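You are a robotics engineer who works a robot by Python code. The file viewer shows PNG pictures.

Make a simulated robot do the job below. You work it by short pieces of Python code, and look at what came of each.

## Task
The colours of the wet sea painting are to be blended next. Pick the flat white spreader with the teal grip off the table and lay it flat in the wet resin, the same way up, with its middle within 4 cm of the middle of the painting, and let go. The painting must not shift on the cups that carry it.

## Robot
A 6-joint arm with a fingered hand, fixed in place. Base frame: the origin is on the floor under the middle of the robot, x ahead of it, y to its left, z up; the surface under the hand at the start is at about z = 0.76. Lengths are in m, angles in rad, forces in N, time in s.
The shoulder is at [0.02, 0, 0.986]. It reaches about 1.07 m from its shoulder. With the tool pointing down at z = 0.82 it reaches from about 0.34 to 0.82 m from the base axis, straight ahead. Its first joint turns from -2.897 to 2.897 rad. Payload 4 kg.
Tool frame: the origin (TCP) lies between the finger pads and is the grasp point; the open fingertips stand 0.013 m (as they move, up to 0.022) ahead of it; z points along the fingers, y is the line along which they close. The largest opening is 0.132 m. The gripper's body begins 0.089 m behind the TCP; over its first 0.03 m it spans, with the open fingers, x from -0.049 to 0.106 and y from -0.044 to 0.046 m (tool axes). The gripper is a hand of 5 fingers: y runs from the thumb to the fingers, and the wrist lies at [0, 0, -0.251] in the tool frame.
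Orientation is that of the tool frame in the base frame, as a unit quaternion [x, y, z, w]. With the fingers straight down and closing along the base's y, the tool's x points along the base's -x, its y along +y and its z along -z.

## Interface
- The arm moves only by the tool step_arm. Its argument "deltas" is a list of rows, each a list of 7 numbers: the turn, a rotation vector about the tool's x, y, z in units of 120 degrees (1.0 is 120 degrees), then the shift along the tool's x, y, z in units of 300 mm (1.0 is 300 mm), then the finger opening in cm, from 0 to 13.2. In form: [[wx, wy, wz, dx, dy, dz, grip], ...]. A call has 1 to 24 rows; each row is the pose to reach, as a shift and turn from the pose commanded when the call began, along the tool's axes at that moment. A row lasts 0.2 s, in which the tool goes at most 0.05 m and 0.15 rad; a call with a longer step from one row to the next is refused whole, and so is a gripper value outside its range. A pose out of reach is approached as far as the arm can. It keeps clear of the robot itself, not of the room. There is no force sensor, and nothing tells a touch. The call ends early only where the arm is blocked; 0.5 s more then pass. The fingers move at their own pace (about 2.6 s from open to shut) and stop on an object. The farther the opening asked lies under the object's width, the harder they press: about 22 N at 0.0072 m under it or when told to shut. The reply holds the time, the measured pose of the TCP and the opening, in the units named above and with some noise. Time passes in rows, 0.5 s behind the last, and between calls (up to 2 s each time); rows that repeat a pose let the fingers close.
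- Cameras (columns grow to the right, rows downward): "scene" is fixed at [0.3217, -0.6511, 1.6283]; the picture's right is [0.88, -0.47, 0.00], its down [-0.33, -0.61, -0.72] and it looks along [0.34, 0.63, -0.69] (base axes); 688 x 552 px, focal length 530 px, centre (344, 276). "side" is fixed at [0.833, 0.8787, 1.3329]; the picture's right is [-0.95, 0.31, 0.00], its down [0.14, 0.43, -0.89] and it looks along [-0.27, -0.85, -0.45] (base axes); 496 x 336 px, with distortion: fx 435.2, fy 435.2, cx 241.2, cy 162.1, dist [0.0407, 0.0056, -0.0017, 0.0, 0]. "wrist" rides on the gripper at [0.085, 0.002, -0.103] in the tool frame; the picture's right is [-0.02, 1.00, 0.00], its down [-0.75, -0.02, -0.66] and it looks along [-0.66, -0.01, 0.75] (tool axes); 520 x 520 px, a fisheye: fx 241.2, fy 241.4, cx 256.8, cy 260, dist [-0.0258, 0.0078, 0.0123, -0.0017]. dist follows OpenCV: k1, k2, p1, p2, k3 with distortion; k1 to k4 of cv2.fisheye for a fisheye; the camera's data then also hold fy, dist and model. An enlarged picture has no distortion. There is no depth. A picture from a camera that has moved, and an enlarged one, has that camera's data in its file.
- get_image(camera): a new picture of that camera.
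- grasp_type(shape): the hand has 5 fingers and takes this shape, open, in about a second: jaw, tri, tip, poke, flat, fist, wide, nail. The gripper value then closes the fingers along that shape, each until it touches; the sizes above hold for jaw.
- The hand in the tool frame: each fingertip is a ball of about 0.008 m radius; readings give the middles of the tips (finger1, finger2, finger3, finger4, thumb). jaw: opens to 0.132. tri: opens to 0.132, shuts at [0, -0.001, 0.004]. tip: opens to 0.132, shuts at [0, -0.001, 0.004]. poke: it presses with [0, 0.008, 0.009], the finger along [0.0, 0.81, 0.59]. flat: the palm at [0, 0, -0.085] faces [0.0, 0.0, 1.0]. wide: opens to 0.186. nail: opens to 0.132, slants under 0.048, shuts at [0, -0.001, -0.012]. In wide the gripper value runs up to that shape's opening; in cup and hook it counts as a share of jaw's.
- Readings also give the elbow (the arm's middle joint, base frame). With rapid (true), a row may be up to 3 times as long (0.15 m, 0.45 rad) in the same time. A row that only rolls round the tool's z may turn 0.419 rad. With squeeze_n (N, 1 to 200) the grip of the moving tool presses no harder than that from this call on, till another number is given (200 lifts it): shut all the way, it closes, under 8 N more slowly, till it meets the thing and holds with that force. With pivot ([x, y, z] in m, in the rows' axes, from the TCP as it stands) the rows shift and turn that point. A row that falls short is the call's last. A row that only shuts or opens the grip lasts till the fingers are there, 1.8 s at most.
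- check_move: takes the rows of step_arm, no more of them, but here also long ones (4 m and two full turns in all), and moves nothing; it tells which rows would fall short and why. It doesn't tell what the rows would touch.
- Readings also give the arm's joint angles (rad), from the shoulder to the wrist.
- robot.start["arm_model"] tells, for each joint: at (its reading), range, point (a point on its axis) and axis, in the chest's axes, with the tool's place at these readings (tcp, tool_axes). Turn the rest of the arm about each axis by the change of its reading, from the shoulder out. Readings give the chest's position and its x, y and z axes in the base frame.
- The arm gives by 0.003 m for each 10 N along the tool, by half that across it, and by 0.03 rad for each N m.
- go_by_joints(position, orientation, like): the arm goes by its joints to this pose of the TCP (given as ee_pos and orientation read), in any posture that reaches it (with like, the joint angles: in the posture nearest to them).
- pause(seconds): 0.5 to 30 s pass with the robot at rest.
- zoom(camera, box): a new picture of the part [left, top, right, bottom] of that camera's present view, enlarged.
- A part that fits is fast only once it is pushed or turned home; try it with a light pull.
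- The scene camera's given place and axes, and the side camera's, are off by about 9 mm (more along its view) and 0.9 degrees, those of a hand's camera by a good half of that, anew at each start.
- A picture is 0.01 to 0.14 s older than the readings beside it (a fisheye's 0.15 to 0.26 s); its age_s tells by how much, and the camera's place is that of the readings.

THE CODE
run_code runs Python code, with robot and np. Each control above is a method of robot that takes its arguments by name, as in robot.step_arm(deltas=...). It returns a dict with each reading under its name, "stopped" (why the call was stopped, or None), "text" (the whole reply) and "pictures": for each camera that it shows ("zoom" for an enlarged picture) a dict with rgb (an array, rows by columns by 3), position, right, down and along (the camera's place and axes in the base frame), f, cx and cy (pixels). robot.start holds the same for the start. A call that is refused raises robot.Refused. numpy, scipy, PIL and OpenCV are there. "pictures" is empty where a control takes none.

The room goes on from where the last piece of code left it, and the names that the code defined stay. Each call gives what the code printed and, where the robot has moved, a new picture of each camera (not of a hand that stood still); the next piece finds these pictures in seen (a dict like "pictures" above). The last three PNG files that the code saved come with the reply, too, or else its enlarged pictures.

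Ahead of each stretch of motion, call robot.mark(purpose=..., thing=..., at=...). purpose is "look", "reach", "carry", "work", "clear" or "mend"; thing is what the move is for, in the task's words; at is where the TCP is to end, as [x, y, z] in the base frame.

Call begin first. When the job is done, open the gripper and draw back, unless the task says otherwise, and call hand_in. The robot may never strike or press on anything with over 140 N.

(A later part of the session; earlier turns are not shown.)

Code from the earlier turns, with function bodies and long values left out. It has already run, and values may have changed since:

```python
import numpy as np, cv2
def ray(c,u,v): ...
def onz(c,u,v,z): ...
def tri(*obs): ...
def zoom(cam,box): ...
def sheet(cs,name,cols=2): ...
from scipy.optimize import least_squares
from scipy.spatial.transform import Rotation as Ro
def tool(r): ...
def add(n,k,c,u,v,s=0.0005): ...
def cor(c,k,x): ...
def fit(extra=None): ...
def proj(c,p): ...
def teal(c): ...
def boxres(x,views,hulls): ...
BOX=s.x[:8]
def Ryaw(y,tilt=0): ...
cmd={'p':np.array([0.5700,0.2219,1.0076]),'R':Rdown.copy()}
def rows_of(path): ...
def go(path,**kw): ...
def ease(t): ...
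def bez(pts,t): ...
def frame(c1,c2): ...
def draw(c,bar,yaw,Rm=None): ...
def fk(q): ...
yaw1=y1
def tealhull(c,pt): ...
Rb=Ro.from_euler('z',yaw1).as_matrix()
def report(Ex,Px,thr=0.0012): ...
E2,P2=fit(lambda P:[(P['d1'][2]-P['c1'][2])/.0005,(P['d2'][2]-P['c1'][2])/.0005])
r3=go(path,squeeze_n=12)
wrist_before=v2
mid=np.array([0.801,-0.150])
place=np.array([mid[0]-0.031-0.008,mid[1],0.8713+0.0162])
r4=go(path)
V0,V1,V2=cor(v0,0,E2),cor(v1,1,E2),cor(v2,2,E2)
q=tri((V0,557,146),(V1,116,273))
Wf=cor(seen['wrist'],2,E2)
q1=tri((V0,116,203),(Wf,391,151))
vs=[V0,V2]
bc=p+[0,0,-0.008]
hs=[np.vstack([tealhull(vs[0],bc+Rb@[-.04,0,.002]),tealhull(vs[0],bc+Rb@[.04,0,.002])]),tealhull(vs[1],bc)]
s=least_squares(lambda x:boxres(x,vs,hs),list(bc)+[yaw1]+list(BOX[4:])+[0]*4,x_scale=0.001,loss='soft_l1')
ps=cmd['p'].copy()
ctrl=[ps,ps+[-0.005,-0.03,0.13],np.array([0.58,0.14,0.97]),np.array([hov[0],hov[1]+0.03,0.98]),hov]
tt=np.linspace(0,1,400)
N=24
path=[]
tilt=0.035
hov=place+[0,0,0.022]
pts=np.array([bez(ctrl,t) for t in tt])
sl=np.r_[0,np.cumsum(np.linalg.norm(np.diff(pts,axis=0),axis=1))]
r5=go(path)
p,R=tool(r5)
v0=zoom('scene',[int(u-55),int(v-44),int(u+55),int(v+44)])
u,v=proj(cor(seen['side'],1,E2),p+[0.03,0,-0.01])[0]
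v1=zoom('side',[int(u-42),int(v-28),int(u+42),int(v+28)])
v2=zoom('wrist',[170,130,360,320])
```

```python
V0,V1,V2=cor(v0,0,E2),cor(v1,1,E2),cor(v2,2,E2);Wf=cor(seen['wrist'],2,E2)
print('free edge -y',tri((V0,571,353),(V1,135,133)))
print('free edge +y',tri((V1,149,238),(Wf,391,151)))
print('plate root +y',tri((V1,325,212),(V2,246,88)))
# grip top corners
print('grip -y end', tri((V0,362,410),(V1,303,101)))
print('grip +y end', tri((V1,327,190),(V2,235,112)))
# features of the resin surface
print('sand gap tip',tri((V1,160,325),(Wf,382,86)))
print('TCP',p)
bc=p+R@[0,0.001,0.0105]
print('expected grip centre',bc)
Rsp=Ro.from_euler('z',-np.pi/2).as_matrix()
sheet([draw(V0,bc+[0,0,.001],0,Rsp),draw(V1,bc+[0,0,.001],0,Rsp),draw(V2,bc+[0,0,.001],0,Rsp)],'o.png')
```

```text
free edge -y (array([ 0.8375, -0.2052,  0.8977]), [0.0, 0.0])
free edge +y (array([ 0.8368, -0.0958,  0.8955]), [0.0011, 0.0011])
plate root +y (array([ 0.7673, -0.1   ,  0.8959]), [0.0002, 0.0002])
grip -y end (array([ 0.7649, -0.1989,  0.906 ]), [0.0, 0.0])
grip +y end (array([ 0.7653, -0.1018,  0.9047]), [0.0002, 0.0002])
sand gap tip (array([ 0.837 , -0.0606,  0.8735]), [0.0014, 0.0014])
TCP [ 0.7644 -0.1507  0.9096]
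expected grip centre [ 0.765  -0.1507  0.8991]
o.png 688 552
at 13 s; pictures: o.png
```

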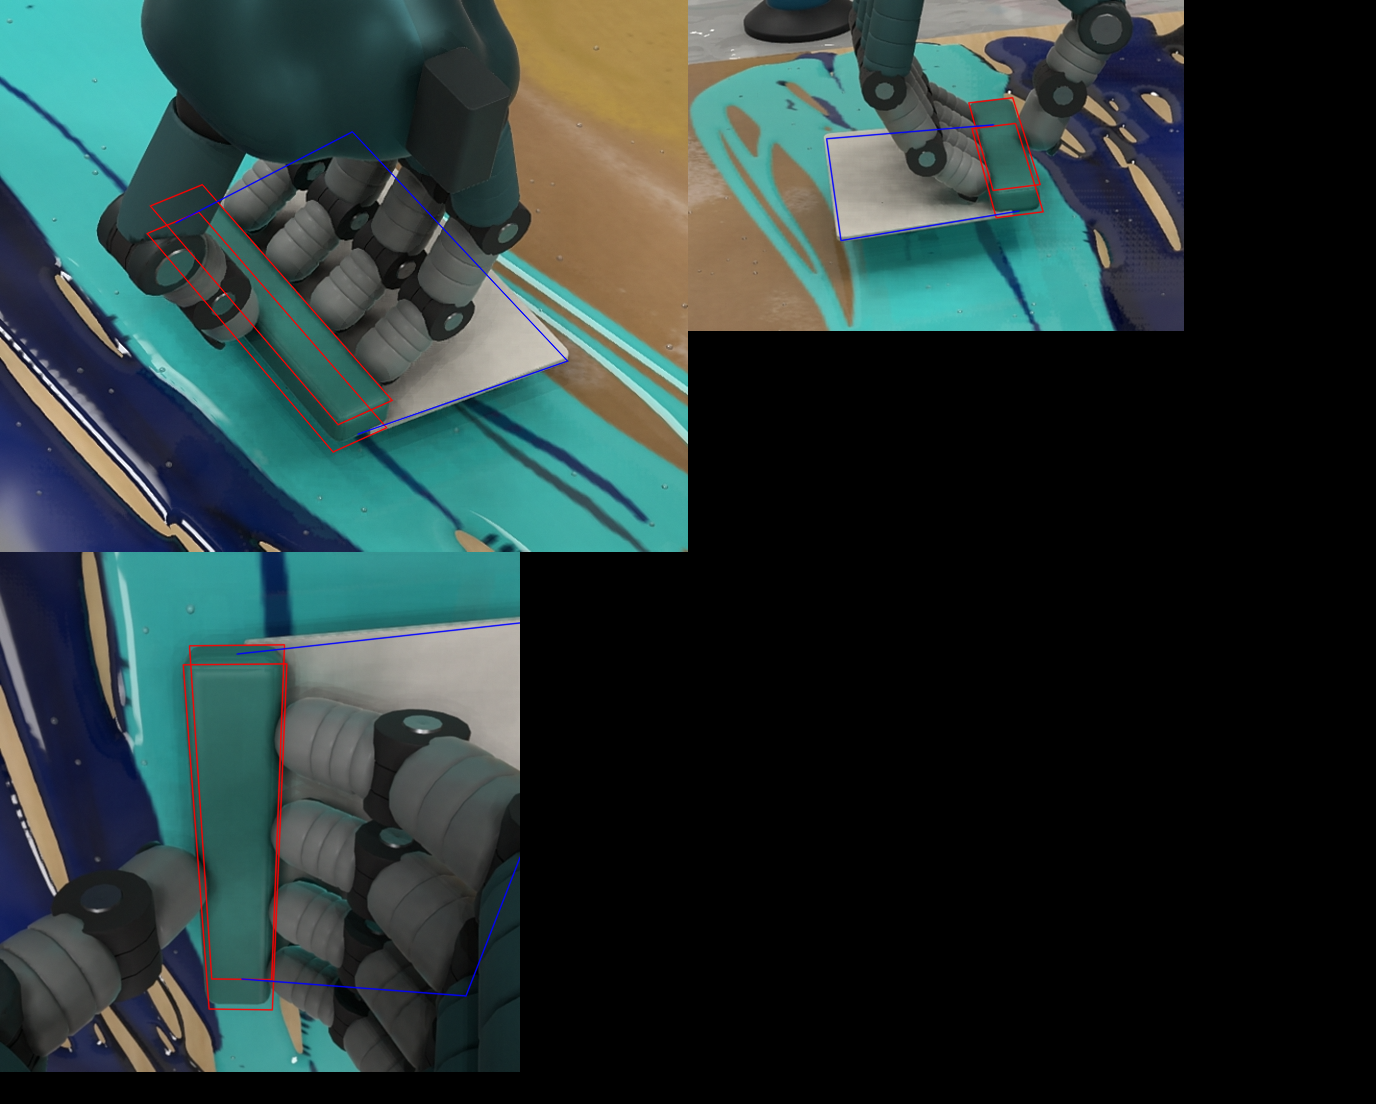

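```python
ps=cmd['p'].copy();Rp=cmd['R'].copy();place=np.array([ps[0],ps[1],0.8874])
robot.mark(purpose='carry',thing='flat white spreader with the teal grip',at=[float(v) for v in place])
path=[(ps+(place-ps)*f,Rp,0.0) for f in (0.15,0.42,0.68,0.85,0.95,1.0)]
r6=go(path)
p,R=tool(r6)
u,v=proj(cor(seen['scene'],0,E2),p+[0.03,0,-0.01])[0];bs=[int(u-55),int(v-44),int(u+55),int(v+44)];v0=zoom('scene',bs)
u,v=proj(cor(seen['side'],1,E2),p+[0.03,0,-0.01])[0];bd=[int(u-42),int(v-28),int(u+42),int(v+28)];v1=zoom('side',bd)
v2=zoom('wrist',[170,130,360,320])
```

```text
time: 14.5
ee_pos: [0.7607, -0.1516, 0.8877]
orientation: [0.706, 0.708, -0.011, -0.013]
width: 0.0203
shape: jaw
fingertips: [[0.0344, 0.0186, 0.0051], [0.0123, 0.0178, 0.0055], [-0.0126, 0.0185, 0.0044], [-0.0352, 0.0168, 0.0043], [0.0003, -0.0141, 0.0003]]
joint angles: [0.197, 1.021, 0.0, 0.801, 0.014, 1.353, -0.215]
elbow: [0.4222, -0.0807, 1.1877]
joints allow a turn about the tool's z of: [3.142, -2.793]
chest position: [-0.0004, -0.0002, 0.9857]
chest axes: [[1.0, 0.0, 0.0], [0.0, 1.0, 0.0], [0.0, 0.0, 1.0]]
at 15 s; pictures: scene, wrist, side, 062_zoom.png, 063_zoom.png, 064_zoom.png
```

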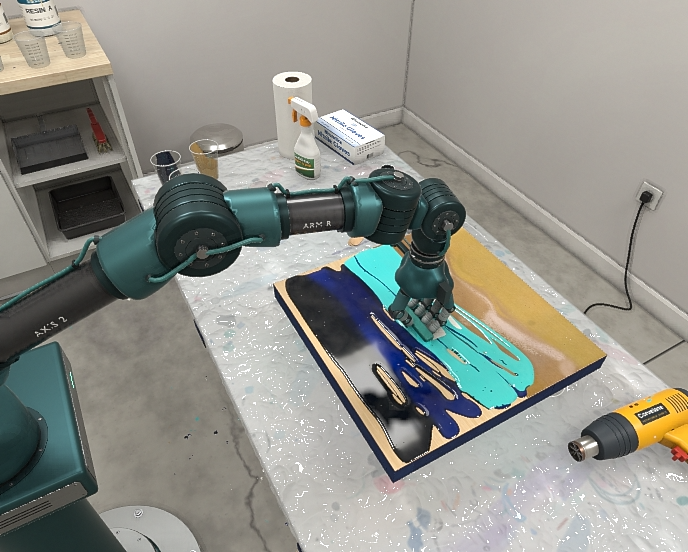

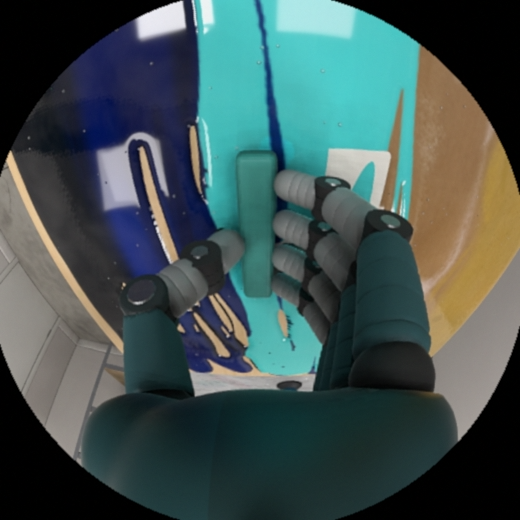

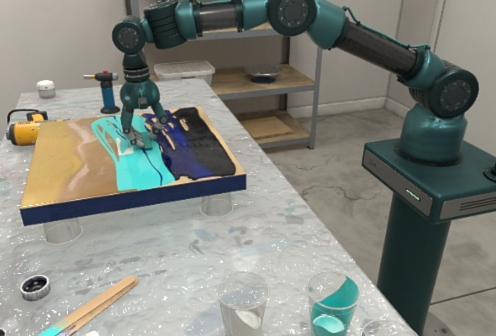

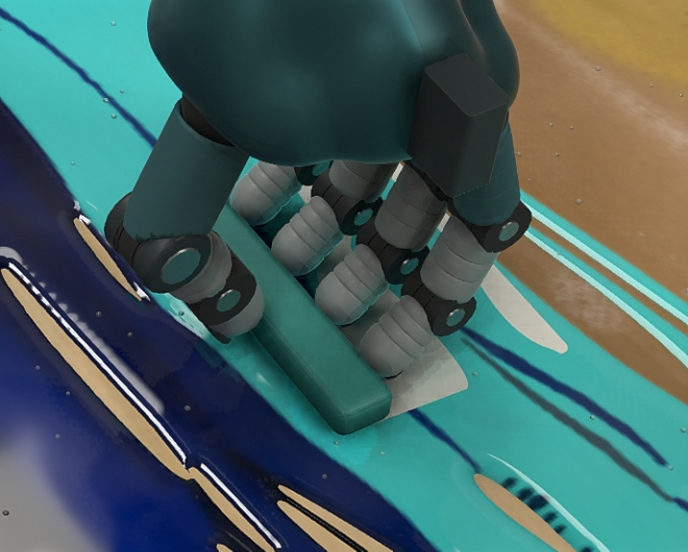

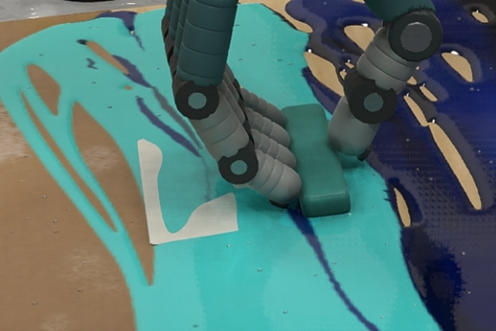

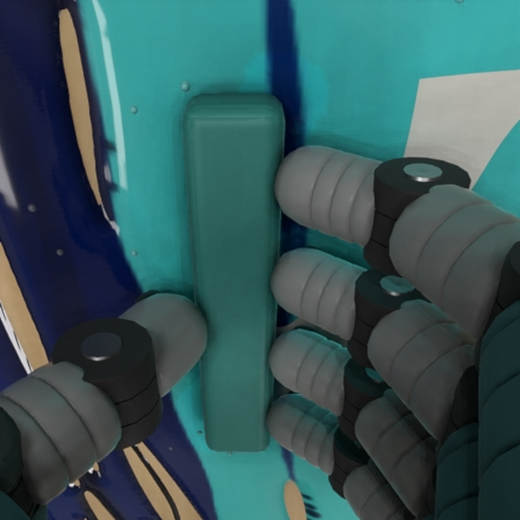

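```python
ps=cmd['p'].copy();end=np.array([0.70,-0.138,1.02])
robot.mark(purpose='clear',thing='flat white spreader with the teal grip',at=[float(v) for v in end])
path=[(ps,Rp,3.2),(ps+[0,0,0.004],Rp,3.2),(ps+[0,0,0.014],Rp,3.4)]
s0=ps+[0,0,0.014]
for f,g in zip((0.12,0.28,0.46,0.64,0.80,0.92,0.98,1.0),(4.2,5.2,6.2,7.2,8,8,8,8)):
    path.append((bez([s0,s0+[0,0,0.08],end],f),Rp,g))
r7=go(path)
v0=zoom('scene',bs);v1=zoom('side',bd)
sc2=[zoom('scene',[u-40,v-32,u+40,v+32]) for u,v in ((276,286),(451,220),(604,357),(395,472))]
sd2=[zoom('side',[max(u-37,0),v-25,max(u-37,0)+74,v+25]) for u,v in ((243,175),(22,210),(42,122),(198,106))]
sheet([v0,v1],'end.png');sheet(sc2,'sc2.png');sheet(sd2,'sd2.png')
```

```text
time: 18.1
ee_pos: [0.7007, -0.1376, 1.0203]
orientation: [0.706, 0.708, -0.011, -0.013]
width: 0.0789
shape: jaw
fingertips: [[0.0351, 0.0479, 0.0049], [0.0122, 0.0468, 0.0047], [-0.0126, 0.0483, 0.0049], [-0.0355, 0.0485, 0.0046], [-0.0001, -0.0492, 0.0033]]
joint angles: [0.194, 0.764, 0.0, 0.958, 0.03, 1.452, -0.225]
elbow: [0.3582, -0.0657, 1.285]
joints allow a turn about the tool's z of: [3.316, -2.793]
chest position: [-0.0004, -0.0002, 0.9857]
chest axes: [[1.0, 0.0, 0.0], [0.0, 1.0, 0.0], [0.0, 0.0, 1.0]]
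end.png 688 552
sc2.png 688 552
sd2.png 496 331
at 18 s; pictures: scene, wrist, side, end.png, sc2.png, sd2.png
```

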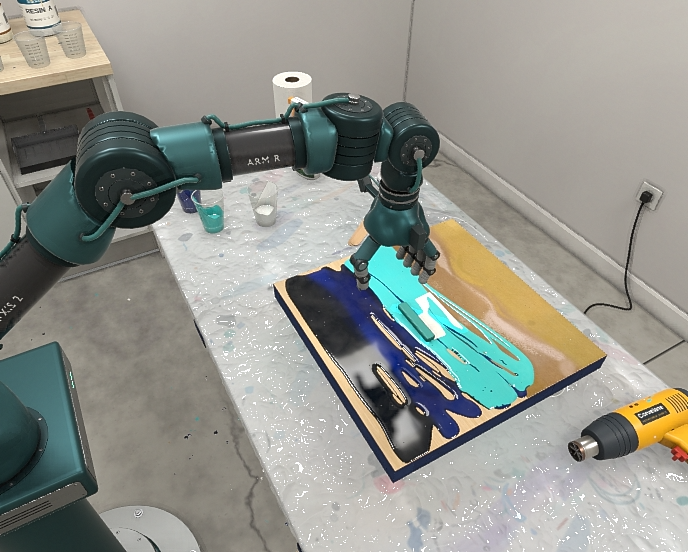

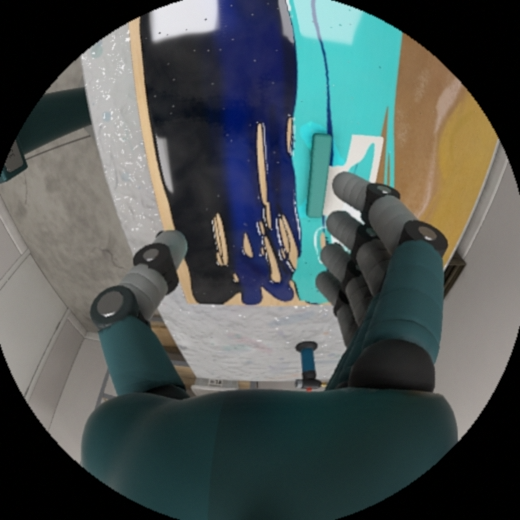

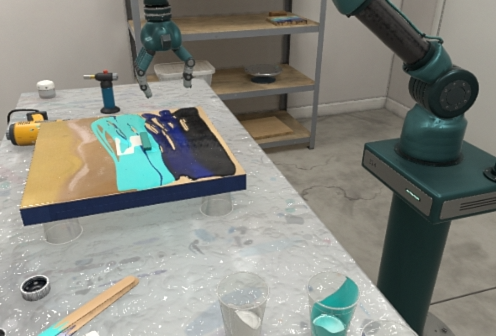

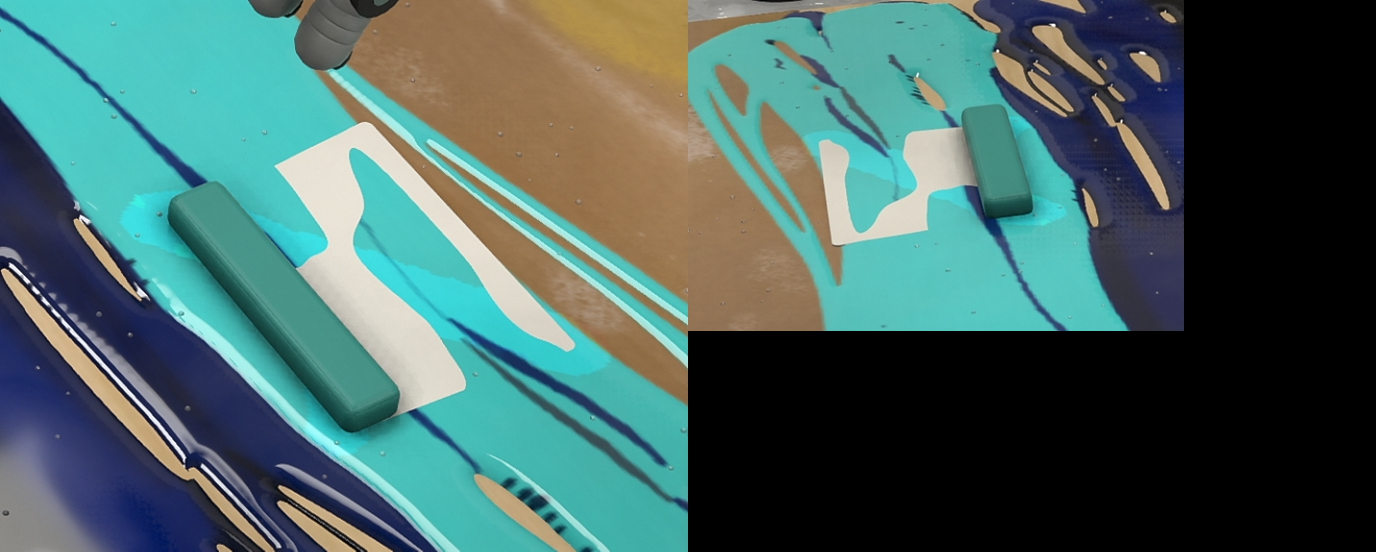

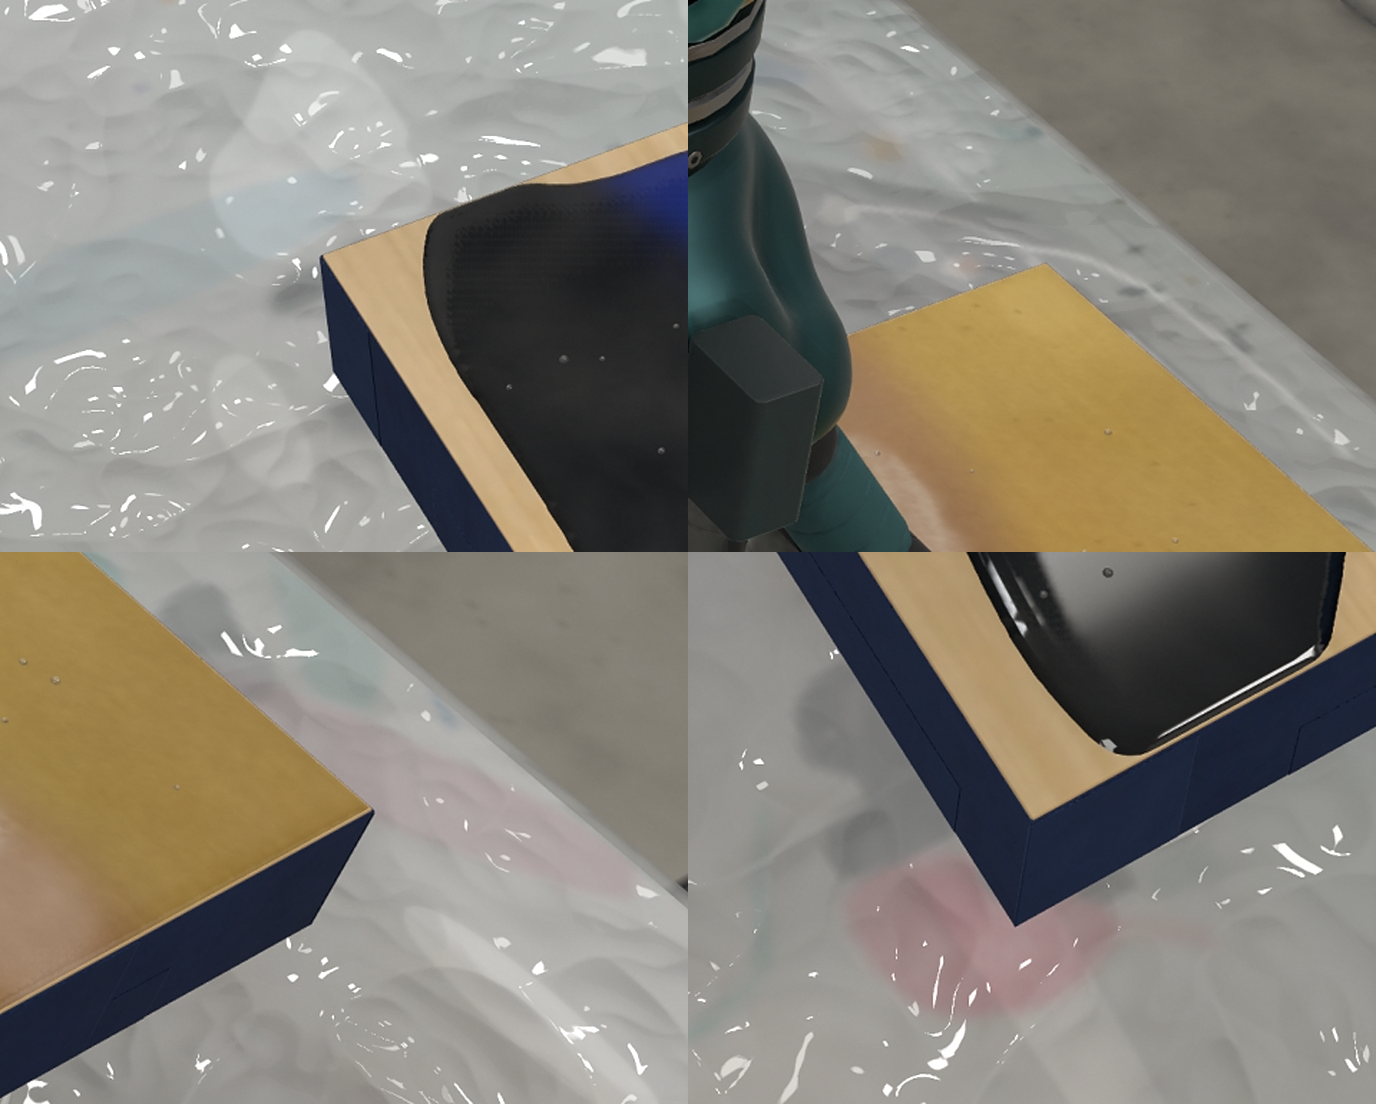

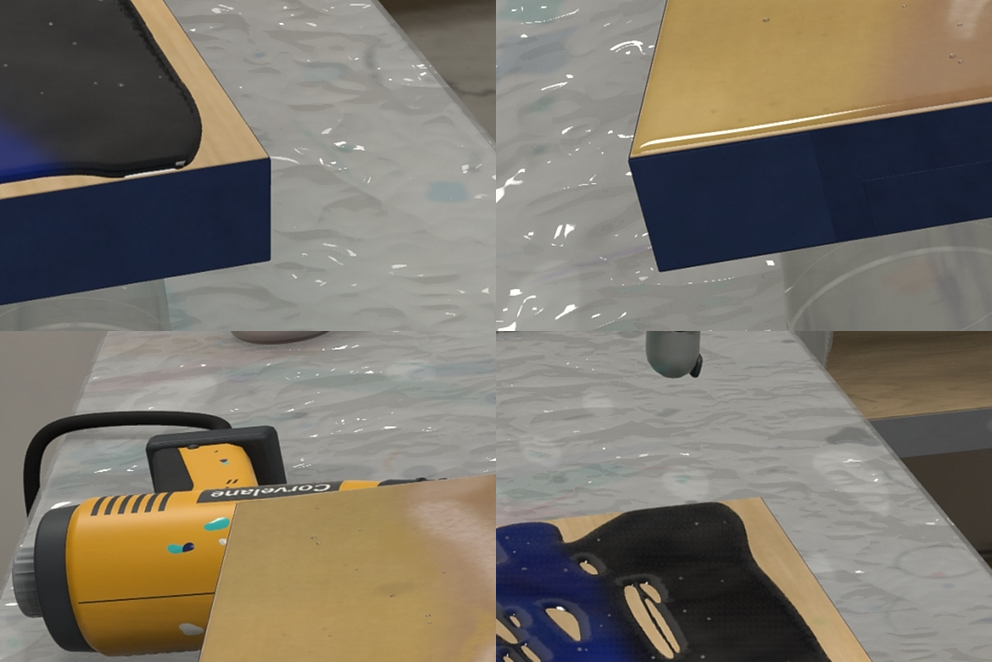

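```python
V0,V1=cor(v0,0,E2),cor(v1,1,E2)
e1=tri((V0,369,119),(V1,144,246));e2=tri((V0,578,350),(V1,130,140));print(e1,e2)
g1=tri((V0,197,198),(V1,321,195));g2=tri((V0,368,402),(V1,296,110));print(g1,g2)
gm=(g1[0]+g2[0])/2;em=(e1[0]+e2[0])/2;n=(em-gm)[:2];n/=np.linalg.norm(n)
m=(em[:2]+gm[:2]-0.0097*n)/2;ctr=(P2['P0']+P2['P1']+P2['P2']+P2['P3'])/4
print('middle',m,'painting',ctr,'off',np.linalg.norm(m-ctr[:2]),'grip top over blade',gm[2]-em[2])
```

```text
(array([ 0.8383, -0.0964,  0.8742]), [0.0004, 0.0004]) (array([ 0.8375, -0.206 ,  0.8743]), [0.0002, 0.0002])
(array([ 0.7655, -0.1051,  0.8825]), [0.0003, 0.0003]) (array([ 0.7652, -0.1974,  0.8826]), [0.0003, 0.0003])
middle [ 0.7968 -0.1512] painting [ 0.801  -0.1502  0.8713] off 0.004353916366480789 grip top over blade 0.008287588897737619
at 18 s; pictures: none, as the robot has not moved
```

Request:
hand_in()

```text
Handed in.
```

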